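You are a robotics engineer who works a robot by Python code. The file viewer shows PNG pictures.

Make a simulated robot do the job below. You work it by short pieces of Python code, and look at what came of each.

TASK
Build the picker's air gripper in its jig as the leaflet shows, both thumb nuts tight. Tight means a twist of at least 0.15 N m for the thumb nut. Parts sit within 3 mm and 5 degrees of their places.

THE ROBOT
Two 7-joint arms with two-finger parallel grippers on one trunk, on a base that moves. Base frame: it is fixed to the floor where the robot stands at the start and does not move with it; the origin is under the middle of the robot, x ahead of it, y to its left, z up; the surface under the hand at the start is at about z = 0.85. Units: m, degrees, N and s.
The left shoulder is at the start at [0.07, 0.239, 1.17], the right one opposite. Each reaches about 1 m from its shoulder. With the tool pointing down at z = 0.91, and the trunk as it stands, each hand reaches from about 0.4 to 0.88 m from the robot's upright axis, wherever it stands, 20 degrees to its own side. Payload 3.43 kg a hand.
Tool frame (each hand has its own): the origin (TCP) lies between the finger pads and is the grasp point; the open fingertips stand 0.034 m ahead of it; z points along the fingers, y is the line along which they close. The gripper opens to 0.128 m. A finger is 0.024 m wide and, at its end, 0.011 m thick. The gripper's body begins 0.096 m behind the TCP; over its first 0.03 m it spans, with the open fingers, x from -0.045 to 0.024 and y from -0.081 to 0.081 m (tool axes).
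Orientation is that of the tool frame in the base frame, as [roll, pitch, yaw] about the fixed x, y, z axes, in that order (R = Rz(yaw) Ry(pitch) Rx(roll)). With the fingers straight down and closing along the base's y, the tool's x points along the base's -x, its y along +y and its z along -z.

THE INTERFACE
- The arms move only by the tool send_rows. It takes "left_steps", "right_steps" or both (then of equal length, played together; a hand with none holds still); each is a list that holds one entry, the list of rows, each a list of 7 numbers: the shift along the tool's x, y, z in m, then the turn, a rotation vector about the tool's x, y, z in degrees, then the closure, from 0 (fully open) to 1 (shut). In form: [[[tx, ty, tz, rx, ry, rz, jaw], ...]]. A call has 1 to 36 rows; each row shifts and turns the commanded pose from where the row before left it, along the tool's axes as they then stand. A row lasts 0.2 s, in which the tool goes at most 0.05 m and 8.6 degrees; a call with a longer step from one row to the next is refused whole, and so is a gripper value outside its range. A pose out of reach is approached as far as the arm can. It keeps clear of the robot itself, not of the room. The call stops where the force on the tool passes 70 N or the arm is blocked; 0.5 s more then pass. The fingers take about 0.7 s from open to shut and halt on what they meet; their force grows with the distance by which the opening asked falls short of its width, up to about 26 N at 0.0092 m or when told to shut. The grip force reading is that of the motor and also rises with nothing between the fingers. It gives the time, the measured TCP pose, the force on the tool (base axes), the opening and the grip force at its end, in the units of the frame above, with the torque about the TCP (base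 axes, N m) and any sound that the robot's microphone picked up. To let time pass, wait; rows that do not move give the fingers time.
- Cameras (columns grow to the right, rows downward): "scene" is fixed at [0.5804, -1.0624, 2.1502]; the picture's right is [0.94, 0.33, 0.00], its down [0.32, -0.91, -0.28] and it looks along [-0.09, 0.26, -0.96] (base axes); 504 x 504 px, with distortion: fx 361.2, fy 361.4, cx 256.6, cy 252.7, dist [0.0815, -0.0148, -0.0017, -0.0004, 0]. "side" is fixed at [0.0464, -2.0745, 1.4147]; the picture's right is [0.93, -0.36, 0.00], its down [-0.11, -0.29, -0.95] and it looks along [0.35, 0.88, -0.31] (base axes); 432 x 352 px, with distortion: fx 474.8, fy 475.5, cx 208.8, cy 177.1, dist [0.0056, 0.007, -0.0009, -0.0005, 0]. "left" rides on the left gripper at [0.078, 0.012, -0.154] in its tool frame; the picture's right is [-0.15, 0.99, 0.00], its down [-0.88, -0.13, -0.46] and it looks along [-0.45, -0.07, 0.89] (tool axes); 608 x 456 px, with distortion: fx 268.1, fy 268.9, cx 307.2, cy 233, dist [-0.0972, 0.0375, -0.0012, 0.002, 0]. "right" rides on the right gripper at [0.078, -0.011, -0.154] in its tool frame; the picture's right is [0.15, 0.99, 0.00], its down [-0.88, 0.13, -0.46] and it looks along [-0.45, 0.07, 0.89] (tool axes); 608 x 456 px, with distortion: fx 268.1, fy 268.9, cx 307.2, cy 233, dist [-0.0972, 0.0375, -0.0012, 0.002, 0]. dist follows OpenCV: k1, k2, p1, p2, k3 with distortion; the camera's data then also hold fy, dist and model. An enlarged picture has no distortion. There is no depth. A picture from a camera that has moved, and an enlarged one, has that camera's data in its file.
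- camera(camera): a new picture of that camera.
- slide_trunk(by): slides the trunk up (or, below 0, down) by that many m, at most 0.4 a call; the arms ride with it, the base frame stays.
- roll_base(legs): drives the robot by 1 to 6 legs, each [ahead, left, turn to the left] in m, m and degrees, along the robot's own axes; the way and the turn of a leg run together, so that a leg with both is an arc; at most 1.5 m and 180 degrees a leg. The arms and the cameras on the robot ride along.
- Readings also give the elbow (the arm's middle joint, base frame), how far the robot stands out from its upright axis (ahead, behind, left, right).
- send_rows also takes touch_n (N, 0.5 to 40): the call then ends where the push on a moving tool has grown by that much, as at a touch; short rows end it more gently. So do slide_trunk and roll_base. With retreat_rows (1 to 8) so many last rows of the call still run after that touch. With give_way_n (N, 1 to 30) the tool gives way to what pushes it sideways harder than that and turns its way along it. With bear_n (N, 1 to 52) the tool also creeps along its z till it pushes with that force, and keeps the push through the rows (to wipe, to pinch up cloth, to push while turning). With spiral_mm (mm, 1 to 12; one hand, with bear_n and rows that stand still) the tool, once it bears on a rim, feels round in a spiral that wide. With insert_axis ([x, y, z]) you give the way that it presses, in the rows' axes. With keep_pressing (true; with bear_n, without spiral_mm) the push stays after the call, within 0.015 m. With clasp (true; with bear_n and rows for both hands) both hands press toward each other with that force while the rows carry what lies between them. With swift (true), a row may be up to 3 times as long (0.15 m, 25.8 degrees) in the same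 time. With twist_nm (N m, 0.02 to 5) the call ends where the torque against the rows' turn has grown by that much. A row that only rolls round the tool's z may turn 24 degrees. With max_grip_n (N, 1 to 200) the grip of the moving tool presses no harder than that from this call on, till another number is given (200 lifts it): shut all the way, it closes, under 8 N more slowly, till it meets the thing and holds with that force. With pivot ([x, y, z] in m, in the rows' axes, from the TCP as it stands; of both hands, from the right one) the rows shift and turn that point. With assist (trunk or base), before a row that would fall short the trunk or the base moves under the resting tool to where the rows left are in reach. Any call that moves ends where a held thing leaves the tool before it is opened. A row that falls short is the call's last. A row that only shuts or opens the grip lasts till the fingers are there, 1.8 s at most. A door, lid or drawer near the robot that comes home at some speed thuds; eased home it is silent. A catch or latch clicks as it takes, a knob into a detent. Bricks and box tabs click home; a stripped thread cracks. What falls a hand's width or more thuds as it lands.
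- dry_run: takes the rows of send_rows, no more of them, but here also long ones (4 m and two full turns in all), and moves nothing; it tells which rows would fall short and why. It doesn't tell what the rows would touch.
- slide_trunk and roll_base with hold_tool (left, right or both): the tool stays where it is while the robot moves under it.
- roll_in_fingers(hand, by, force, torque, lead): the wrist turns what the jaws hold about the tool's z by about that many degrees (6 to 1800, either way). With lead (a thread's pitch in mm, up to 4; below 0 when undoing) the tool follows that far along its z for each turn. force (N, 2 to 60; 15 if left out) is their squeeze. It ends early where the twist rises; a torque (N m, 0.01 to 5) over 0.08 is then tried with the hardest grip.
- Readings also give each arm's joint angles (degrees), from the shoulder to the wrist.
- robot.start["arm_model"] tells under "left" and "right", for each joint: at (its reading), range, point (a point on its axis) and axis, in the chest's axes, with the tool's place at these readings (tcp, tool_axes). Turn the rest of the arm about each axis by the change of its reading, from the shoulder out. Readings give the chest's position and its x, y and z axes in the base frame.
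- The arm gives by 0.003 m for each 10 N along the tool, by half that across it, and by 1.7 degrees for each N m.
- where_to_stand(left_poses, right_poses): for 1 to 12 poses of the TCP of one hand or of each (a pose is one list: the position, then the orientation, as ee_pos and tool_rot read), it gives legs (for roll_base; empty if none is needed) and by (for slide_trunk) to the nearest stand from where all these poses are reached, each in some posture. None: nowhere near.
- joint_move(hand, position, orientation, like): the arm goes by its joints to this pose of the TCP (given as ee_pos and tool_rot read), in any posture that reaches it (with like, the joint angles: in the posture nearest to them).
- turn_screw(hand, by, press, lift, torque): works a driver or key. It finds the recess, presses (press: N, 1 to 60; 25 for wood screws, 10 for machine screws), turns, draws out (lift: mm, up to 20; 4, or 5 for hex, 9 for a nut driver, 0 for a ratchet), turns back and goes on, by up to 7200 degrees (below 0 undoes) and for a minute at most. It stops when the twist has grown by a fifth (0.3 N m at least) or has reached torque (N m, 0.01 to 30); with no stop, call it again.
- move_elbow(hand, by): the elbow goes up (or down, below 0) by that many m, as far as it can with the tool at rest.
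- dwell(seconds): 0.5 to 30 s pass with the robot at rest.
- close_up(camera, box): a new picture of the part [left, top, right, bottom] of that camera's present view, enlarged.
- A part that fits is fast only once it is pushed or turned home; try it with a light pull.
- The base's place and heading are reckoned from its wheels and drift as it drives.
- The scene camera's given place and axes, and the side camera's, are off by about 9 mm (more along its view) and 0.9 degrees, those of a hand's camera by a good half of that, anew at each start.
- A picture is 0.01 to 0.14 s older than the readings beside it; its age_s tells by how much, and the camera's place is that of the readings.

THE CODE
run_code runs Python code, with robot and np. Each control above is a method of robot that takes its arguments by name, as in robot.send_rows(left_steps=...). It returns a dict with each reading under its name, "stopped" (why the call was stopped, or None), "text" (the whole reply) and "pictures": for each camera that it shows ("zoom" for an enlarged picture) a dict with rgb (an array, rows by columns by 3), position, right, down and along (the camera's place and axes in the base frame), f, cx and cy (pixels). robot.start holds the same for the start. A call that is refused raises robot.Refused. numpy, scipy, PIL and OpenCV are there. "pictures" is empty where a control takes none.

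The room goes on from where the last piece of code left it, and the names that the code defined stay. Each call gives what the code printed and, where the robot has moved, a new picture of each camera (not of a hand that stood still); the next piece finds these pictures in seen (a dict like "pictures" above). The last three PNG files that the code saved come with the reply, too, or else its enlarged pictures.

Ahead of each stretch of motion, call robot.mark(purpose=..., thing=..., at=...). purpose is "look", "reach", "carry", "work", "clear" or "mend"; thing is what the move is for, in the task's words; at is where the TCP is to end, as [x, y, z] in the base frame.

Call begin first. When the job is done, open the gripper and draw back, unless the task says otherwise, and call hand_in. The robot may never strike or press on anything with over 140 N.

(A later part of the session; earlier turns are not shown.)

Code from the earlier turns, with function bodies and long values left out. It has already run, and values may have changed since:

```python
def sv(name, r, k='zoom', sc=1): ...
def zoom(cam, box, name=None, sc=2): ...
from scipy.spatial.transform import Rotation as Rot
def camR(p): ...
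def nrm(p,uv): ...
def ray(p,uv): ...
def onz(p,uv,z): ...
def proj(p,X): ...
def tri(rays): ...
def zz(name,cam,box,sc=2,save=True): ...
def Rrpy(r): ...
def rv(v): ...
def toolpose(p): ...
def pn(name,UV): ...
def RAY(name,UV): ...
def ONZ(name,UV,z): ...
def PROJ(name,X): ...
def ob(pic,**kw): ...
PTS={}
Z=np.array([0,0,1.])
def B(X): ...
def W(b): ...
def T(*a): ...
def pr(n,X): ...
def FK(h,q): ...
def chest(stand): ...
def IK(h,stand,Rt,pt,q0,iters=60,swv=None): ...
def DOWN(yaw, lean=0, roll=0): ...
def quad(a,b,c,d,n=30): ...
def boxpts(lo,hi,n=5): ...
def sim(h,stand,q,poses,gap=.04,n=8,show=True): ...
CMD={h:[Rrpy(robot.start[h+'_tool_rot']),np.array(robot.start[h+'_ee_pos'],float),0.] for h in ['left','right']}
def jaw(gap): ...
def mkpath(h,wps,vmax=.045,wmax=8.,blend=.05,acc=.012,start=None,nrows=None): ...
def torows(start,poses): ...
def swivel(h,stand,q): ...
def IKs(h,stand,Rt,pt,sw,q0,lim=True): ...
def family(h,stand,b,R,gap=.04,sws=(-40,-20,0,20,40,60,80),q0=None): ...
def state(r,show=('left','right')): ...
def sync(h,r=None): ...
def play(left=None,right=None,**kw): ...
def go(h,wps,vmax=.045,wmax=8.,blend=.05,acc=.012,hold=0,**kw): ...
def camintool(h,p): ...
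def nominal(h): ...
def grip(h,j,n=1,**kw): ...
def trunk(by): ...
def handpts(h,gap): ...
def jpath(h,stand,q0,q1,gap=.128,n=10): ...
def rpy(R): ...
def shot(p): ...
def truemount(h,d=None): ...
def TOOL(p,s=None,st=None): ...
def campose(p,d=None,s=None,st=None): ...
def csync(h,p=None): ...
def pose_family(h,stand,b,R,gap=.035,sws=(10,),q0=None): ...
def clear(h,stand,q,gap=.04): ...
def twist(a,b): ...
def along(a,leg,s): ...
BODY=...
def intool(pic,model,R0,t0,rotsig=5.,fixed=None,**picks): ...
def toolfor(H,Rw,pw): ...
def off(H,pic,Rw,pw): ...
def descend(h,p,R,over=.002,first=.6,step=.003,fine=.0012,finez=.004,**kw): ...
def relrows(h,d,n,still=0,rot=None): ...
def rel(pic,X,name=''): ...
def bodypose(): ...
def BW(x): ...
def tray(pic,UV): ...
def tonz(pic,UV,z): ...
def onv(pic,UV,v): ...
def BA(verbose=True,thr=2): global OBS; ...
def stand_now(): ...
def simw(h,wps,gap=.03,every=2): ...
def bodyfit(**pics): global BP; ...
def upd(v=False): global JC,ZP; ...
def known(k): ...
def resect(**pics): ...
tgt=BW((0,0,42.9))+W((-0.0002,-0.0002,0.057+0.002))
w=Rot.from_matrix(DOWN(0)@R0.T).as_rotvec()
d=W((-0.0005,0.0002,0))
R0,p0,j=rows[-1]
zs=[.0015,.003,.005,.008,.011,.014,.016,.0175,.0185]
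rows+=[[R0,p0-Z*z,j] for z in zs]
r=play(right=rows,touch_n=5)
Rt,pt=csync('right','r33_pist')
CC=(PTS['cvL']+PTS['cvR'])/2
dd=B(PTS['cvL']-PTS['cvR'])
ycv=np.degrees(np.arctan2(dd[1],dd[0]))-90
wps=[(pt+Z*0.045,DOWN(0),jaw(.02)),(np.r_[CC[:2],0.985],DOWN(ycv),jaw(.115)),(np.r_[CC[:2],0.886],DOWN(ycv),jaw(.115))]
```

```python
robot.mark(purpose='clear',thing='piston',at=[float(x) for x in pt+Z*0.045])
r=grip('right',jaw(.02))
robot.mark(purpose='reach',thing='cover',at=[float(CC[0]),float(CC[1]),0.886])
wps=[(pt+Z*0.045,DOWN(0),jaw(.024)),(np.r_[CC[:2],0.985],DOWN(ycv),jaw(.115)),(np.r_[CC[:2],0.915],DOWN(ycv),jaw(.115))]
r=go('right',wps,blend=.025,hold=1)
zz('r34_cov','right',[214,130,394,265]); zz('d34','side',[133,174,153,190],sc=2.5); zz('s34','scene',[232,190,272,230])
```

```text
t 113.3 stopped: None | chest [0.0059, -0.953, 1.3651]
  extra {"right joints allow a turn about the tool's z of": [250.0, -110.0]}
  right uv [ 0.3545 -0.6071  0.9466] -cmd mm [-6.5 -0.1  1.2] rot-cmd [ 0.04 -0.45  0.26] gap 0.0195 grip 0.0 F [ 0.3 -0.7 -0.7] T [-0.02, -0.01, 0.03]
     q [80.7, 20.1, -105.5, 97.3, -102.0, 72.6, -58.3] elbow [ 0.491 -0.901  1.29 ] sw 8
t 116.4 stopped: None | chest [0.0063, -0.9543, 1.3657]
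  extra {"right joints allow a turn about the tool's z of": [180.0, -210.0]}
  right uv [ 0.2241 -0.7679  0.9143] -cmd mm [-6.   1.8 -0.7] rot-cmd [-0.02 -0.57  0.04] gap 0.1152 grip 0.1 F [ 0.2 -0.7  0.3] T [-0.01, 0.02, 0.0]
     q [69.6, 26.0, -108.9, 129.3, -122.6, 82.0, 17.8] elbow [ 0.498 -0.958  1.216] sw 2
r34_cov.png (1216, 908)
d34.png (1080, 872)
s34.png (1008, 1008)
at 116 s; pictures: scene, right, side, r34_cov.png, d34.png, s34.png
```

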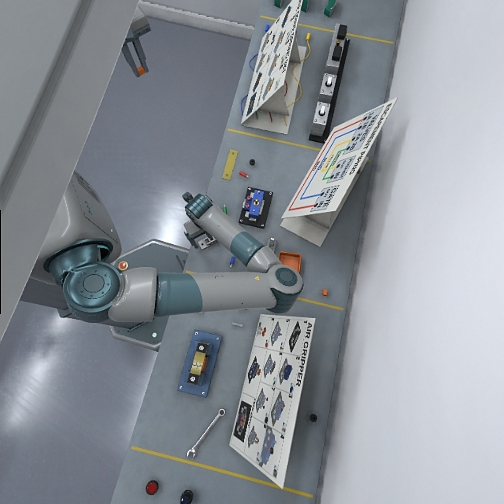

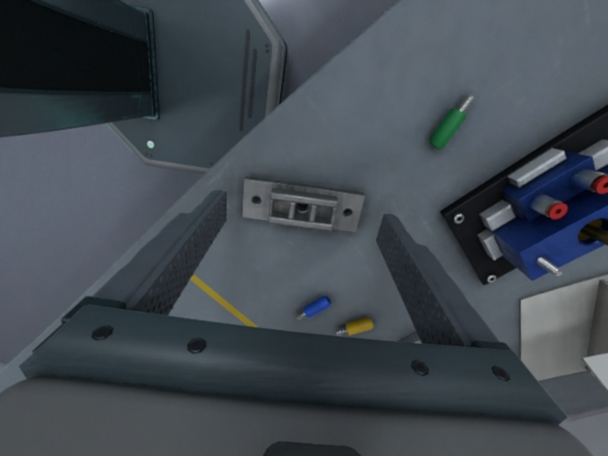

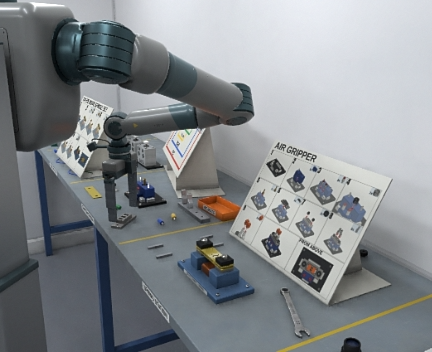

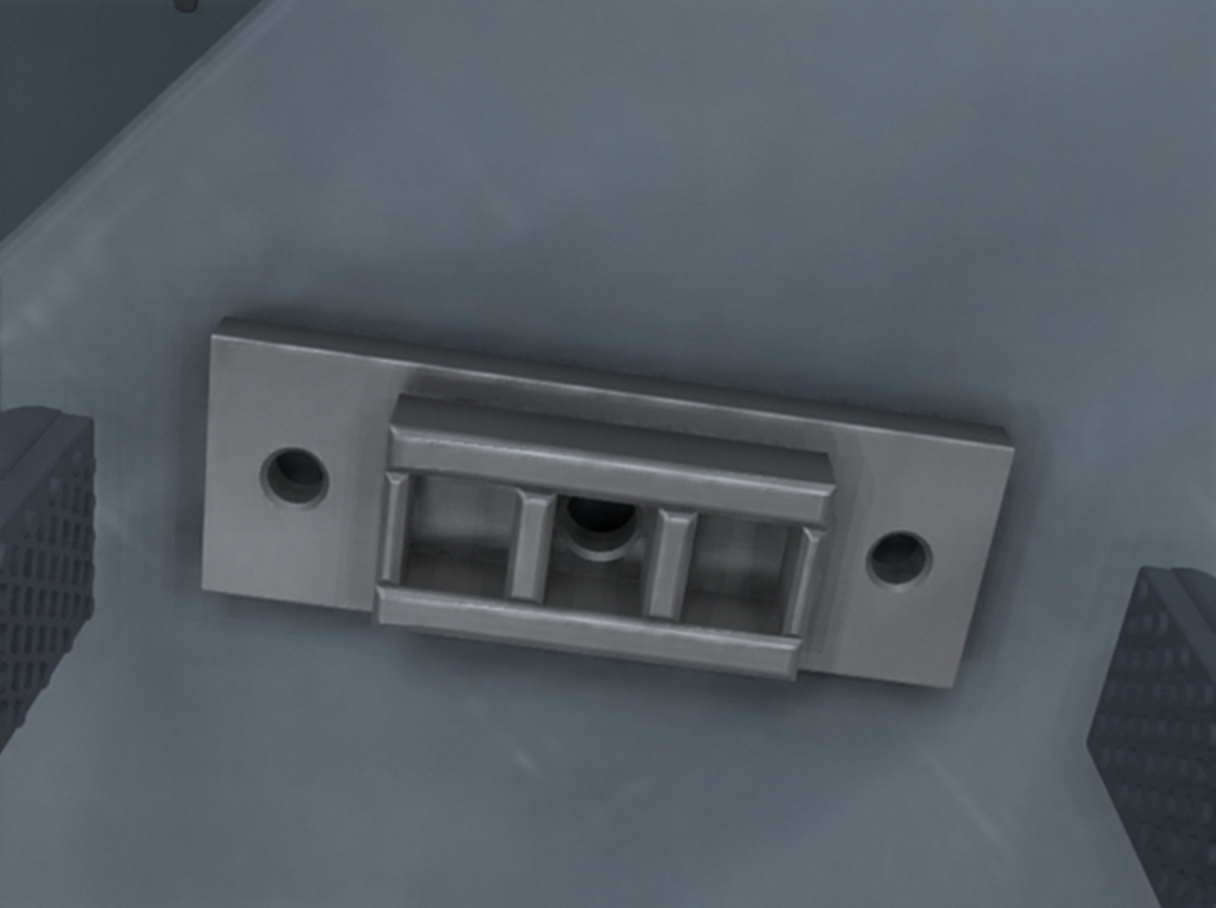

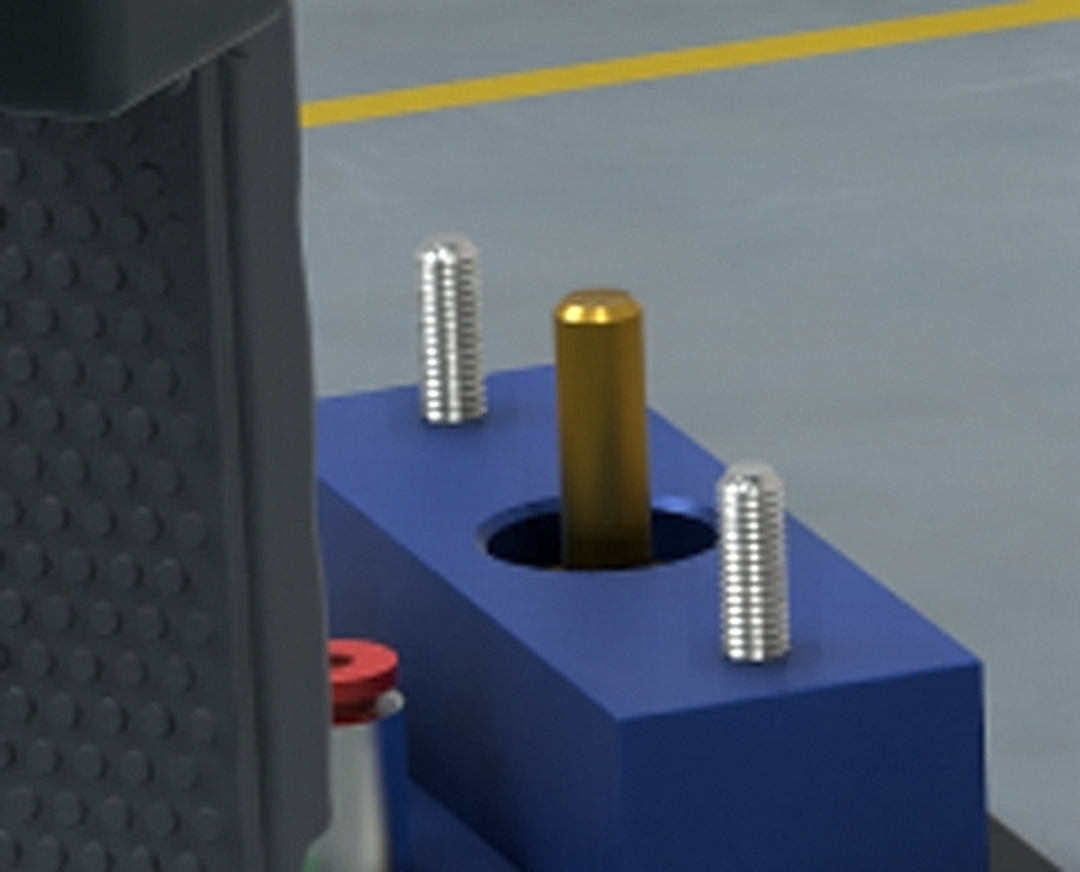

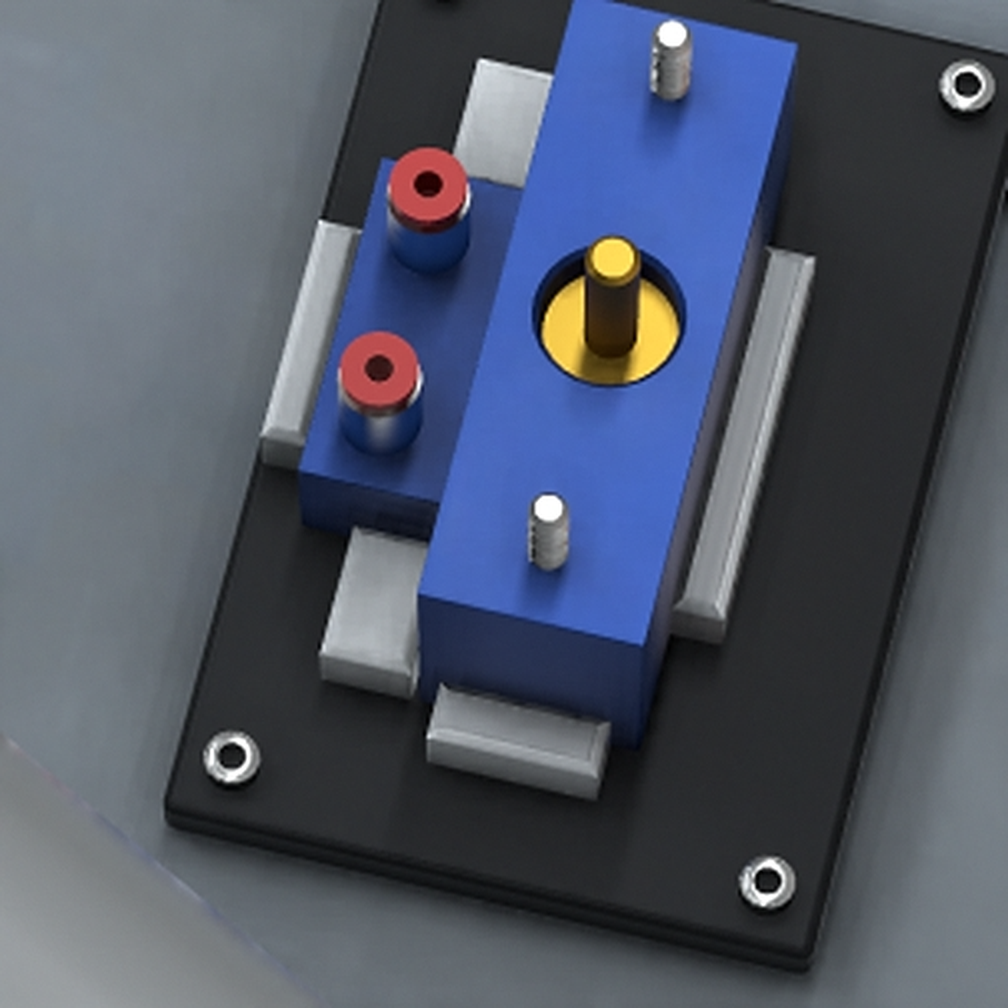

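```python
resect(r34_cov=dict(cv1=(1014,448),cv2=(952,687),cv3=(202,589),cv4=(211,335),cvL=(900,561),cvR=(295,478)))
rel('r34_cov',CC,'cover')
X,e=T('d34',(598,297),'s34',(613,258)); print('rod top',(B(X-BP[1])*1000).round(1),e)
X,e=T('d34',(448,240),'s34',(672,34)); print('stL',(B(X-BP[1])*1000).round(1),e)
X,e=T('d34',(751,470),'s34',(548,507)); print('stR',(B(X-BP[1])*1000).round(1),e)
ey=(PTS['cvL']-PTS['cvR']); ey[2]=0; ey/=np.linalg.norm(ey); ex=np.cross(ey,Z); RC=np.c_[ex,ey,Z]
def cv(uv,z): return ((ONZ('r34_cov',uv,CC[2]+z/1000)-CC)@RC*1000).round(1)
for nm,uv,z in [('gbaseFR',(401,396),0),('gbaseFL',(829,454),0),('cv1',(1014,448),0),('cv3',(202,589),0),('flbot',(224,319),-7.4),('flbot2',(1003,428),-7.4),('mid',(602,524),0),('mid',(602,524),1),('mid',(602,524),2)]: print(nm,cv(uv,z))
for z in (9,10,11,12,13):
    print(z,[cv(uv,z) for uv in [(389,425),(836,485),(377,625),(797,680)]])
```

```text
resect [ 0.5 -0.5  0.9] [-0.02 -0.01  0.12] rms 0.93 max 1.6
cover minus tool, uv mm [ -0.7   -1.46 -54.8 ] tool tilt [  0.18  -0.62 -46.92]
rod top [ 0.3 -1.8 65.4] [0.2, 0.2]
stL [-0.  36.6 60.1] [0.3, 0.3]
stR [ -0.  -39.2  60.1] [0.3, 0.3]
gbaseFR [-12.3 -25.8   0. ]
gbaseFL [-12.7  26.5   0. ]
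cv1 [-16.7  48.7   0. ]
cv3 [ 16.7 -48.5   0. ]
flbot [-16.3 -48.5  -7.4]
flbot2 [-16.7  48.8  -7.4]
mid [0.5 0.4 0. ]
mid [0.1 0.3 1. ]
mid [-0.3  0.3  2. ]
9 [array([-11.8, -26.1,   9. ]), array([-12.1,  26.5,   9. ]), array([ 14. , -25.4,   9. ]), array([14., 27.,  9.])]
10 [array([-12.2, -26.1,  10. ]), array([-12.5,  26.4,  10. ]), array([ 13.5, -25.3,  10. ]), array([13.5, 26.8, 10. ])]
11 [array([-12.5, -26. ,  11. ]), array([-12.9,  26.2,  11. ]), array([ 13. , -25.3,  11. ]), array([13. , 26.6, 11. ])]
12 [array([-12.9, -25.9,  12. ]), array([-13.2,  26. ,  12. ]), array([ 12.5, -25.2,  12. ]), array([12.5, 26.4, 12. ])]
13 [array([-13.3, -25.8,  13. ]), array([-13.6,  25.8,  13. ]), array([ 12. , -25.1,  13. ]), array([12. , 26.2, 13. ])]
at 116 s; pictures: none, as the robot has not moved
```

```python
bodyfit(s34=dict(stL=(672,34),stR=(548,507),F_L=(428,184),F_R=(379,368),bTFR=(420,594),bTBR=(645,644),bTBL=(797,43)),d34=dict(stL=(448,240),stR=(751,470),bTFR=(620,717),bTBR=(982,660)))
Rt,pt=csync('right','r34_cov')
tg=np.r_[CC[:2],0.8862]
r=go('right',[(tg+Z*0.008,DOWN(ycv),jaw(.108)),(tg,None,None)],acc=.005,hold=1)
zz('r35_cov','right',[214,130,394,265]); zz('d35','side',[104,204,140,232],sc=2.5)
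```

```text
body rel jig mm [ 0.79 -0.55 -0.01] yaw 0.18 rms 0.90
t 117.7 stopped: None | chest [0.0054, -0.9542, 1.3636]
  extra {"right joints allow a turn about the tool's z of": [190.0, -210.0]}
  right uv [ 0.2228 -0.7721  0.8889] -cmd mm [-7.3 -2.4  2.7] rot-cmd [ 0.15  0.14 -0.06] gap 0.1078 grip 0.1 F [-0.6 -0.6 -0.7] T [0.01, 0.01, -0.03]
     q [68.0, 26.5, -110.8, 127.7, -125.1, 79.5, 17.0] elbow [ 0.493 -0.965  1.204] sw 3
r35_cov.png (1216, 908)
d35.png (1080, 872)
at 118 s; pictures: scene, right, side, r35_cov.png, d35.png
```

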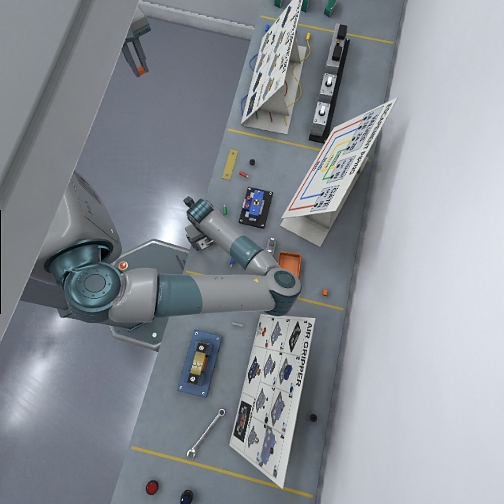

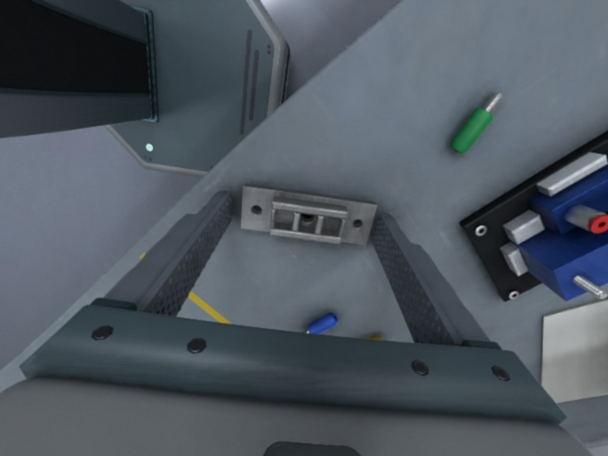

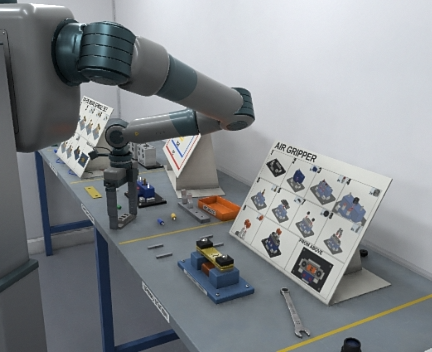

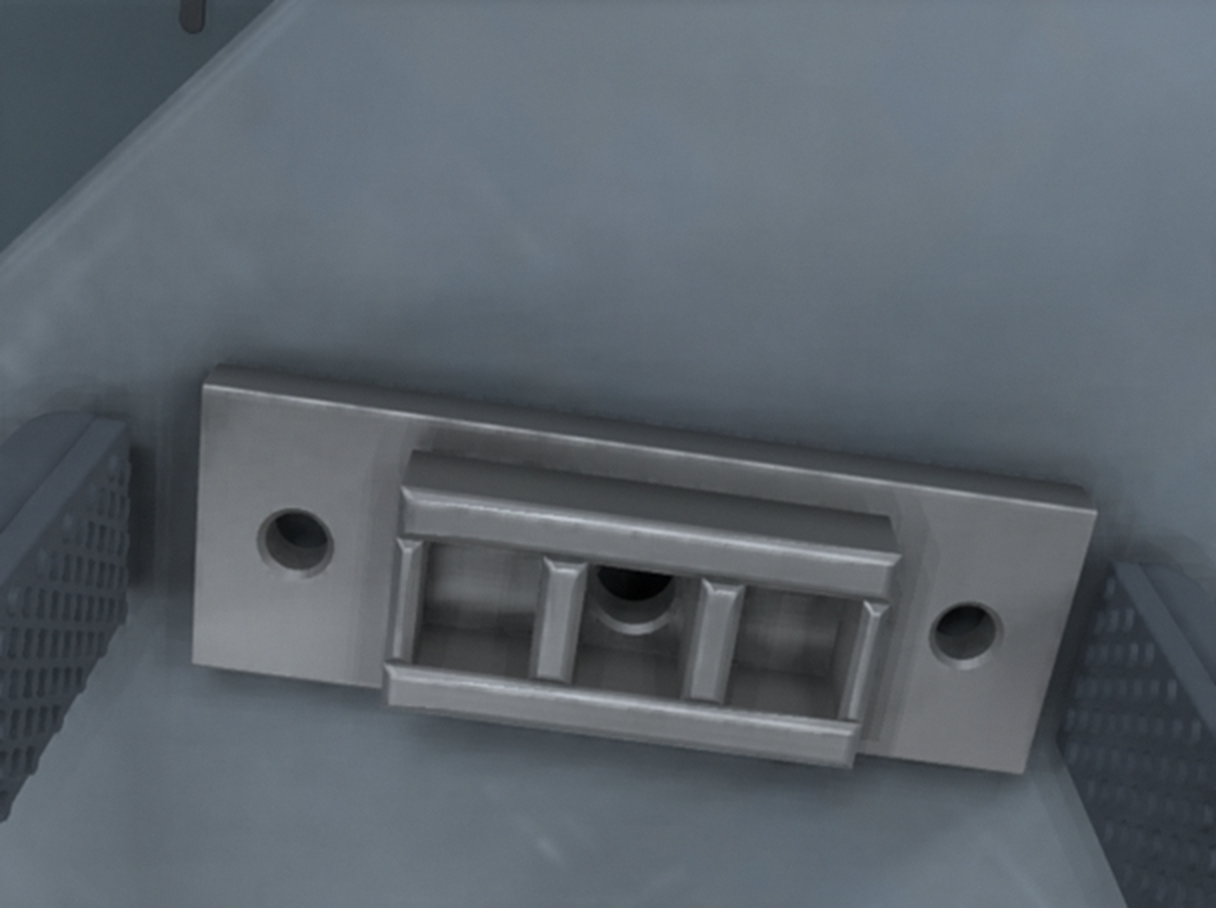

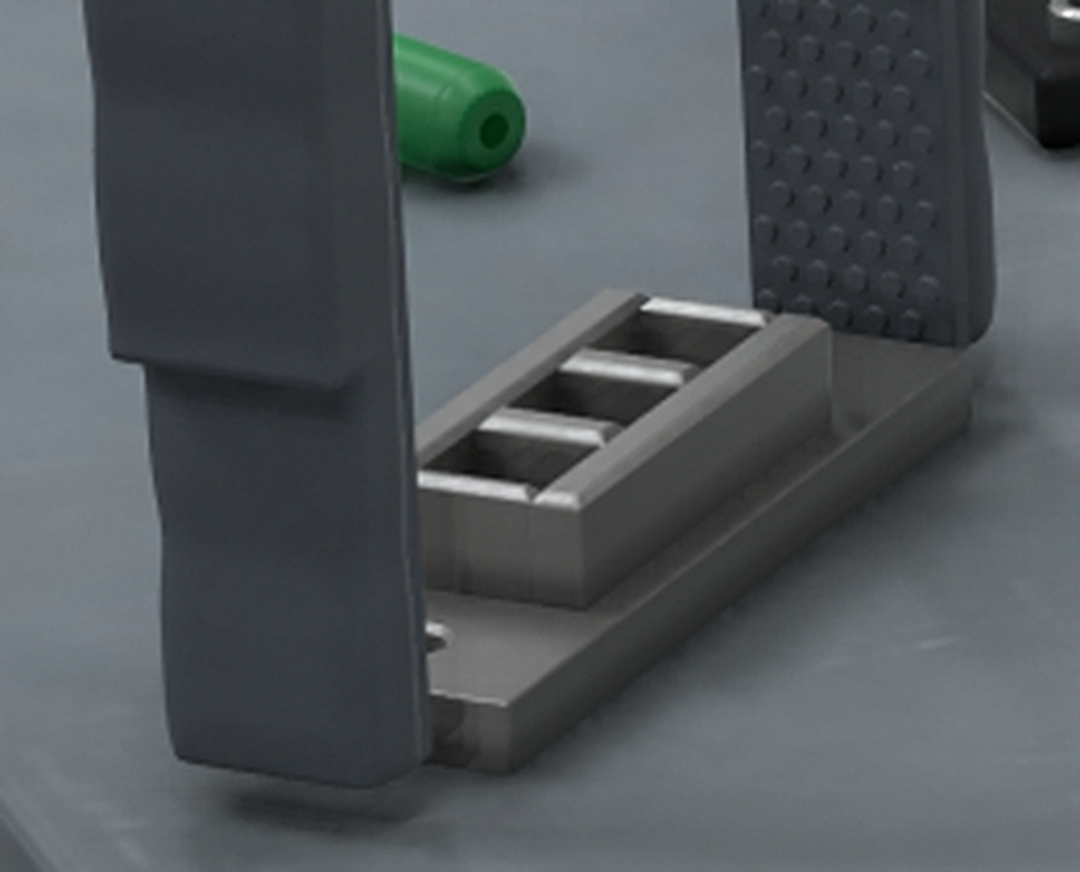

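```python
resect(r35_cov=dict(cv1=(1096,511),cv2=(1025,772),cv3=(192,662),cv4=(202,384),cvL=(966,634),cvR=(296,542)))
rel('r35_cov',CC,'cover')
Rt,pt=TOOL('r35_cov'); print(pt[2], Rt.T@(CC-pt)*1000)
```

```text
resect [ 0.4 -0.1  0.4] [-0.04  0.01  0.11] rms 1.27 max 2.4
cover minus tool, uv mm [  0.09   3.01 -30.49] tool tilt [  0.1    0.22 -46.9 ]
0.8879873070051743 [ 2.0178  2.118  30.503 ]
at 118 s; pictures: none, as the robot has not moved
```

```python
Rt,pt=csync('right','r35_cov')
rows=relrows('right',W((0,0.0025,-0.0024)),2,still=1)
r=play(right=rows)
r=grip('right',1.0,max_grip_n=7)
zz('r36_cov','right',[214,130,394,265]); zz('d36','side',[104,204,140,232],sc=2.5)
```

```text
t 118.4 stopped: None | chest [0.0054, -0.9542, 1.3636]
  extra {"right joints allow a turn about the tool's z of": [190.0, -210.0]}
  right uv [ 0.2241 -0.77    0.8854] -cmd mm [-5.9  0.2 -0.2] rot-cmd [-0.03 -0.02 -0.1 ] gap 0.1078 grip 0.1 F [-1.1 -0.6 -0.5] T [-0.03, -0.02, -0.04]
     q [67.8, 26.3, -110.9, 127.0, -125.2, 79.2, 16.8] elbow [ 0.491 -0.963  1.203] sw 3
t 119.5 stopped: None | chest [0.0052, -0.9546, 1.3637]
  extra {"right joints allow a turn about the tool's z of": [190.0, -210.0]}
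  right uv [ 0.2238 -0.7696  0.8859] -cmd mm [-6.2  0.6  0.3] rot-cmd [-0.17 -0.01 -0.1 ] gap 0.0981 grip 8.1 F [-0.1 -0.1  2.9] T [0.08, -0.01, -0.02]
     q [67.9, 26.2, -110.8, 126.9, -124.9, 79.2, 16.6] elbow [ 0.493 -0.962  1.203] sw 3
r36_cov.png (1216, 908)
d36.png (1080, 872)
at 120 s; pictures: scene, right, side, r36_cov.png, d36.png
```

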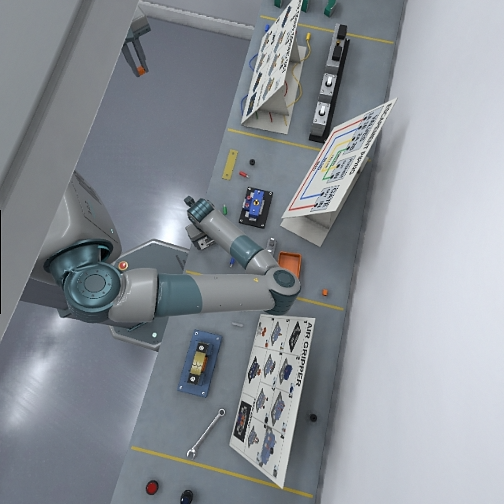

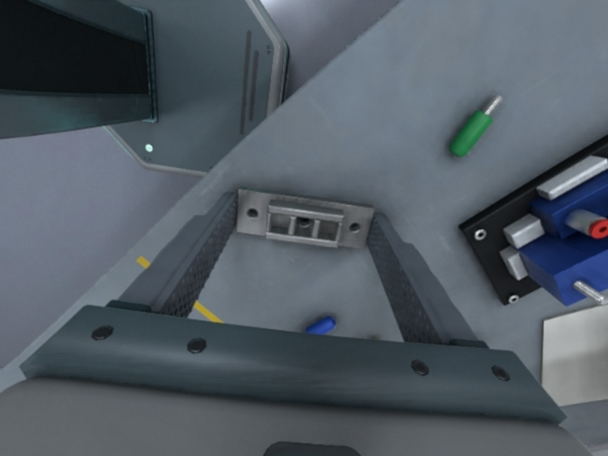

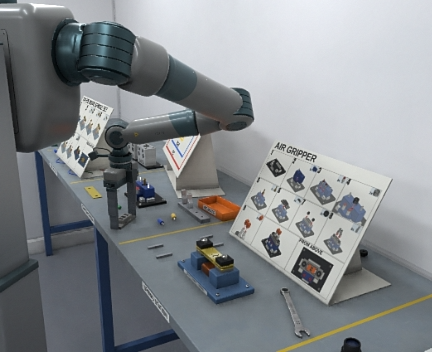

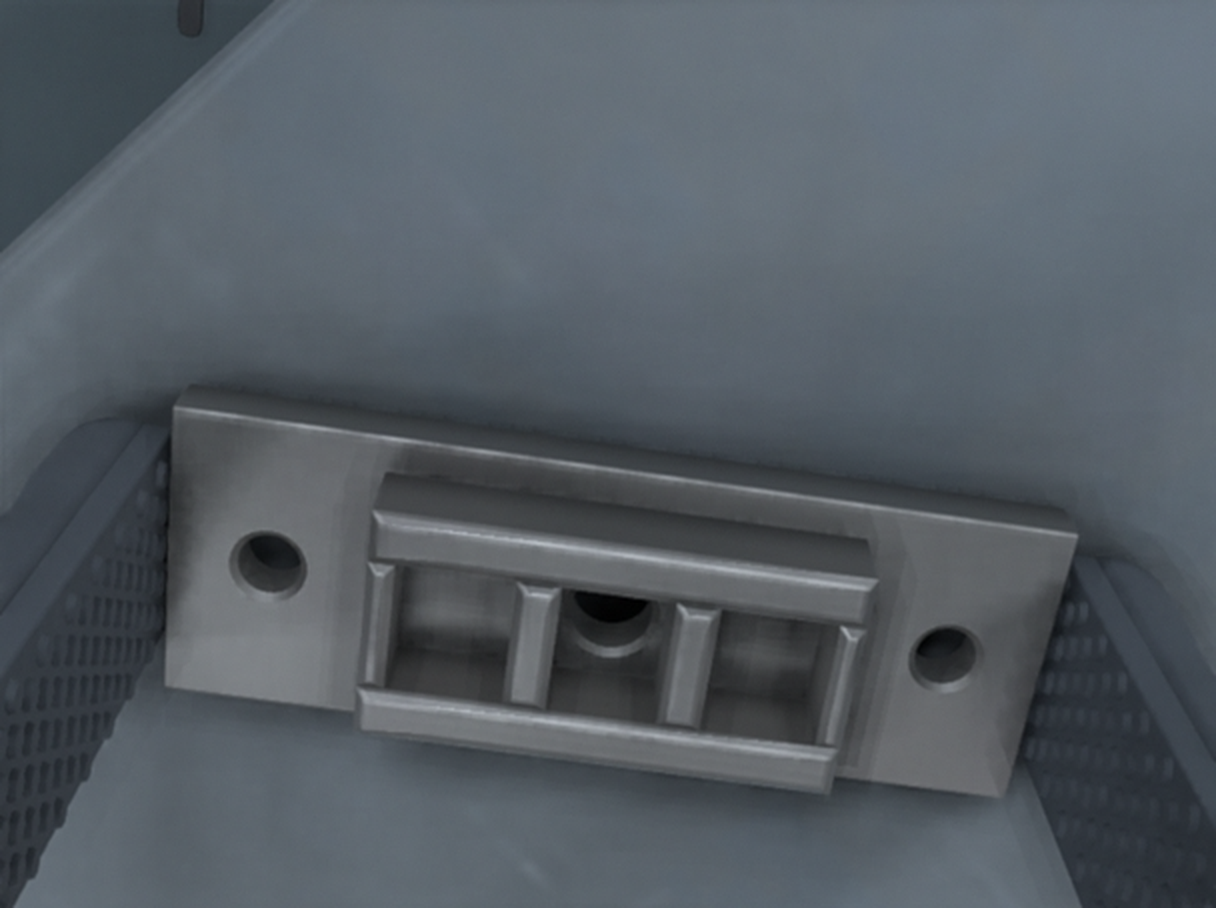

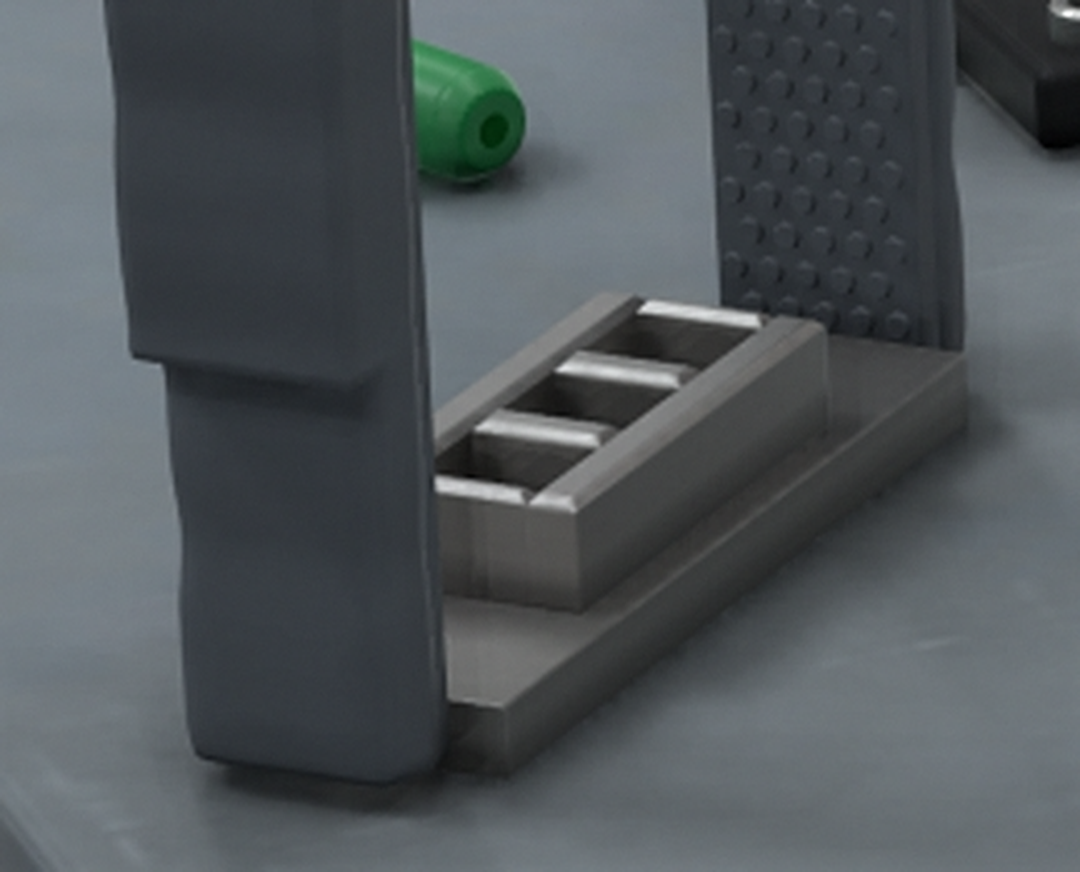

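```python
COV=dict(cv1=(-16.75,48.65,0),cv2=(16.75,48.65,0),cv3=(16.75,-48.65,0),cv4=(-16.75,-48.65,0),cvL=(0,37.95,0),cvR=(0,-37.95,0))
HC=intool('r36_cov',COV,np.diag([-1.,1,-1]),np.array([0,0,.028]),cv1=(1077,535),cv2=(1003,796),cv3=(164,685),cv4=(174,406),cvL=(945,658),cvR=(268,566))
resect(r36_cov=dict(cv1=(1077,535),cv2=(1003,796),cv3=(164,685),cv4=(174,406),cvL=(945,658),cvR=(268,566)))
Rt,pt=csync('right','r36_cov')
ph,Rh=toolfor(HC,BP[0],BW((0,0,65.4+7.4+6)))
print(B(ph), B(np.degrees(Rot.from_matrix(Rh@DOWN(0).T).as_rotvec())))
robot.mark(purpose='carry',thing='cover',at=[float(x) for x in toolfor(HC,BP[0],BW((0,0,42.9+7.4)))[0]])
r=go('right',[(np.r_[pt[:2],0.992],None,None),(np.r_[ph[:2],0.992],Rh,None),(ph,None,None)],blend=.04,acc=.009,hold=2,max_grip_n=18)
zz('r37_cov','right',[214,130,394,265]); zz('d37','side',[131,171,155,190],sc=2.5)
```

```text
fit rms px 0.7 t mm [-0.01 -0.15 27.74] rot [-0.04  0.56  0.03]
resect [1.  0.  0.2] [-0.02 -0.01  0.15] rms 1.06 max 1.8
[ 0.3601 -0.6061  0.9666] [-0.035  -0.5582  0.2065]
t 122.8 stopped: None | chest [0.0064, -0.9528, 1.3628]
  extra {"right joints allow a turn about the tool's z of": [250.0, -110.0]}
  right uv [ 0.3525 -0.607   0.9654] -cmd mm [-7.6 -0.9 -1.2] rot-cmd [ 0.24 -0.04 -0.  ] gap 0.0978 grip 15.7 F [-0.4  0.8 -2.1] T [-0.01, 0.01, -0.03]
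     q [82.8, 20.2, -105.0, 98.9, -100.5, 74.0, -57.1] elbow [ 0.497 -0.899  1.302] sw 9
r37_cov.png (1216, 908)
d37.png (1080, 872)
at 123 s; pictures: scene, right, side, r37_cov.png, d37.png
```

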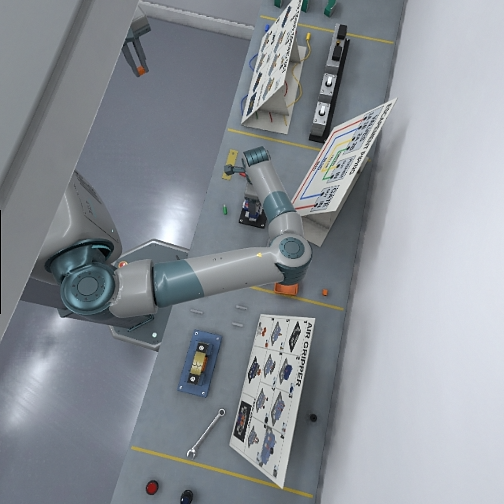

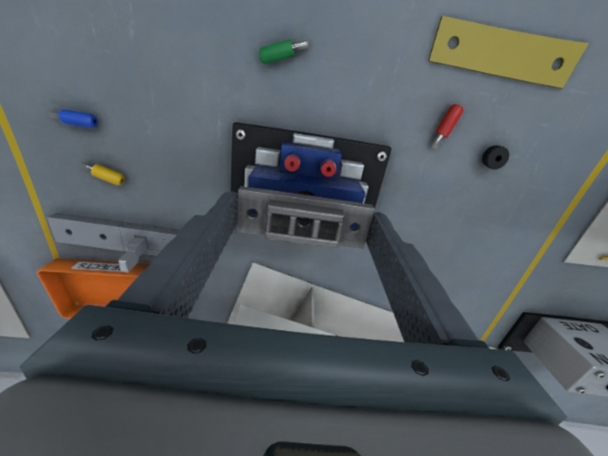

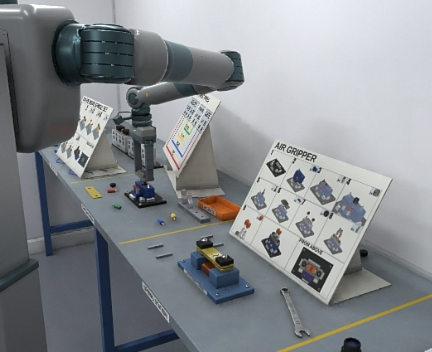

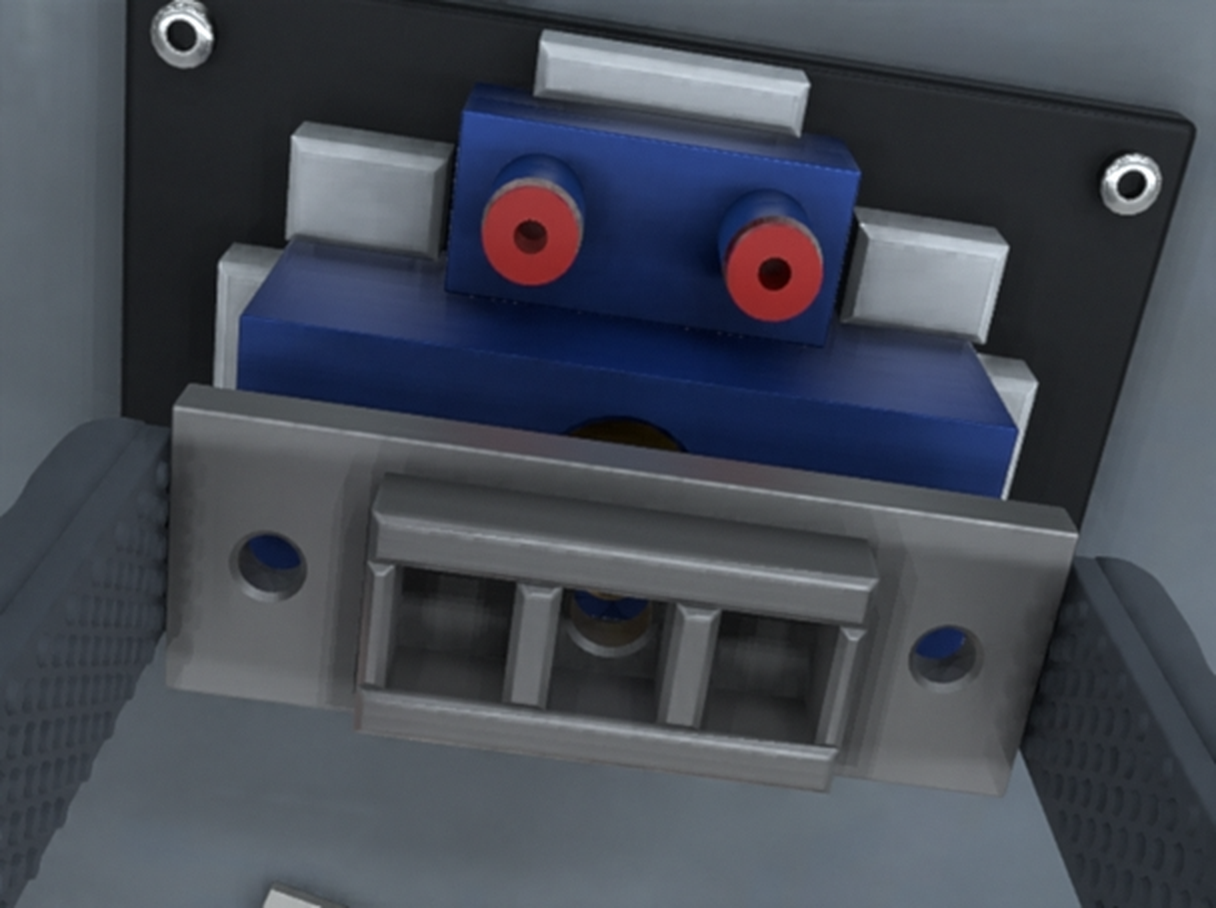

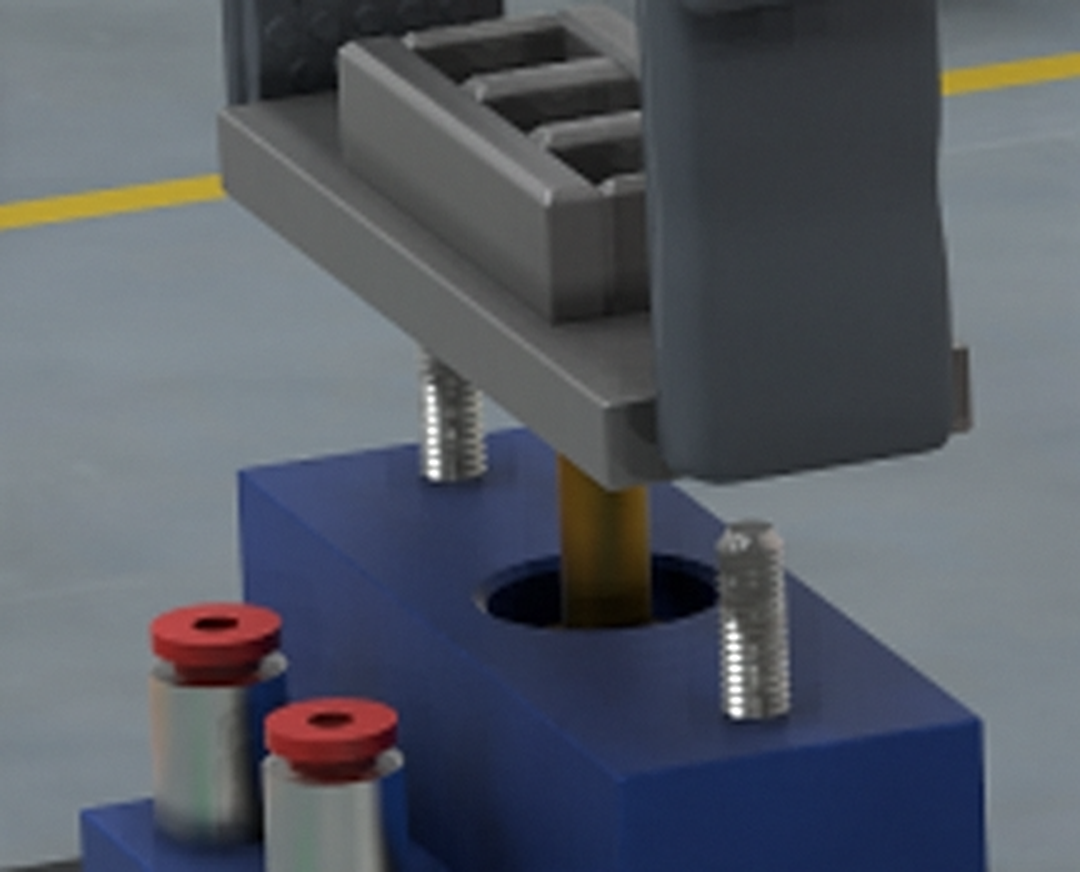

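```python
resect(r37_cov=dict(jFR=(182,35),jFL=(1131,185),F_R=(531,236),F_L=(774,273),bTFR=(241,316),bTFL=(1017,430),bPL=(860,172),bPR=(464,110)))
off(HC,'r37_cov',BP[0],BW((0,0,65.4+7.4)))
Rt,pt=TOOL('r37_cov')
for k,uv in dict(cv4=(608,405),cv1=(221,112),cv3=(967,346)).items():
    print(k,PROJ('d37',pt+Rt@(HC[1]+HC[0]@np.array(COV[k])/1000)).round(0),uv)
for k,uv in dict(bTFR=(620,775),bTBR=(982,718),bTFL=(239,470)).items(): print(k,PROJ('d37',BW(BODY[k])).round(0),uv)
```

```text
resect [-0.4  0.6 -0.1] [0.06 0.02 0.06] rms 0.49 max 1.0
held minus target mm [-0.44 -0.34  5.09] rot [0.22 0.07 0.05]
cv4 [600. 396.] (608, 405)
cv1 [215. 103.] (221, 112)
cv3 [964. 341.] (967, 346)
bTFR [619. 778.] (620, 775)
bTBR [982. 719.] (982, 718)
bTFL [236. 472.] (239, 470)
at 123 s; pictures: none, as the robot has not moved
```

```python
Rt,pt=csync('right','r37_cov')
d=W((0.0001,0.0003,0))
zs=[.002,.004,.0055,.007,.0085,.010,.0115,.013,.016,.019,.022,.0245,.026,.027,.028,.029,.030]
rows=[[Rt,pt+d-Z*z,1.0] for z in zs]
r=play(right=rows,touch_n=6)
zz('r38_cov','right',[214,130,394,265]); zz('d38','side',[131,171,155,190],sc=2.5)
```

```text
t 127.0 stopped: stopped in row 17 (right hand): the force on the tool changed by as much as was asked; the commanded pose now lies on the row's line, as far along as the tool got | chest [0.0063, -0.953, 1.3627]
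  extra {"right joints allow a turn about the tool's z of": [250.0, -110.0], 'stopped in row 17 (right hand)': "the force on the tool changed by as much as was asked; the commanded pose now lies on the row's line, as far along as the tool got"}
  right uv [ 0.3534 -0.6059  0.9409] -cmd mm [-6.4  0.4  5.2] rot-cmd [-0.39  0.29 -0.05] gap 0.0978 grip 15.4 F [ 0.1 -1.9 -2.9] T [0.0, 0.04, 0.0]
     q [80.6, 19.5, -105.8, 96.4, -101.8, 72.6, -58.3] elbow [ 0.493 -0.897  1.283] sw 9
time: 127.0
left_ee_pos: [-0.026, -0.393, 1.2073]
left_tool_rot: [180.0, -0.2, -35.2]
left_force: [-0.7, -0.5, 0.2]
left_ft_torque: [-0.01, 0.0, 0.02]
left_finger_gap: 0.0194
left_gripper_force: 5.3
left_joint angles: [98.5, 79.1, -83.6, 133.6, -78.7, 99.3, -27.9]
left_elbow: [-0.3609, -0.3849, 1.3829]
right_ee_pos: [0.4168, -0.5642, 0.9409]
right_tool_rot: [-179.8, 0.2, -173.6]
right_force: [0.3, -1.9, -2.9]
right_ft_torque: [0.0, 0.04, 0.0]
right_finger_gap: 0.0978
right_gripper_force: 15.4
right_joint angles: [80.6, 19.5, -105.8, 96.4, -101.8, 72.6, -58.3]
right_elbow: [0.5872, -0.8383, 1.2
r38_cov.png (1216, 908)
d38.png (1080, 872)
at 127 s; pictures: scene, right, side, r38_cov.png, d38.png
```

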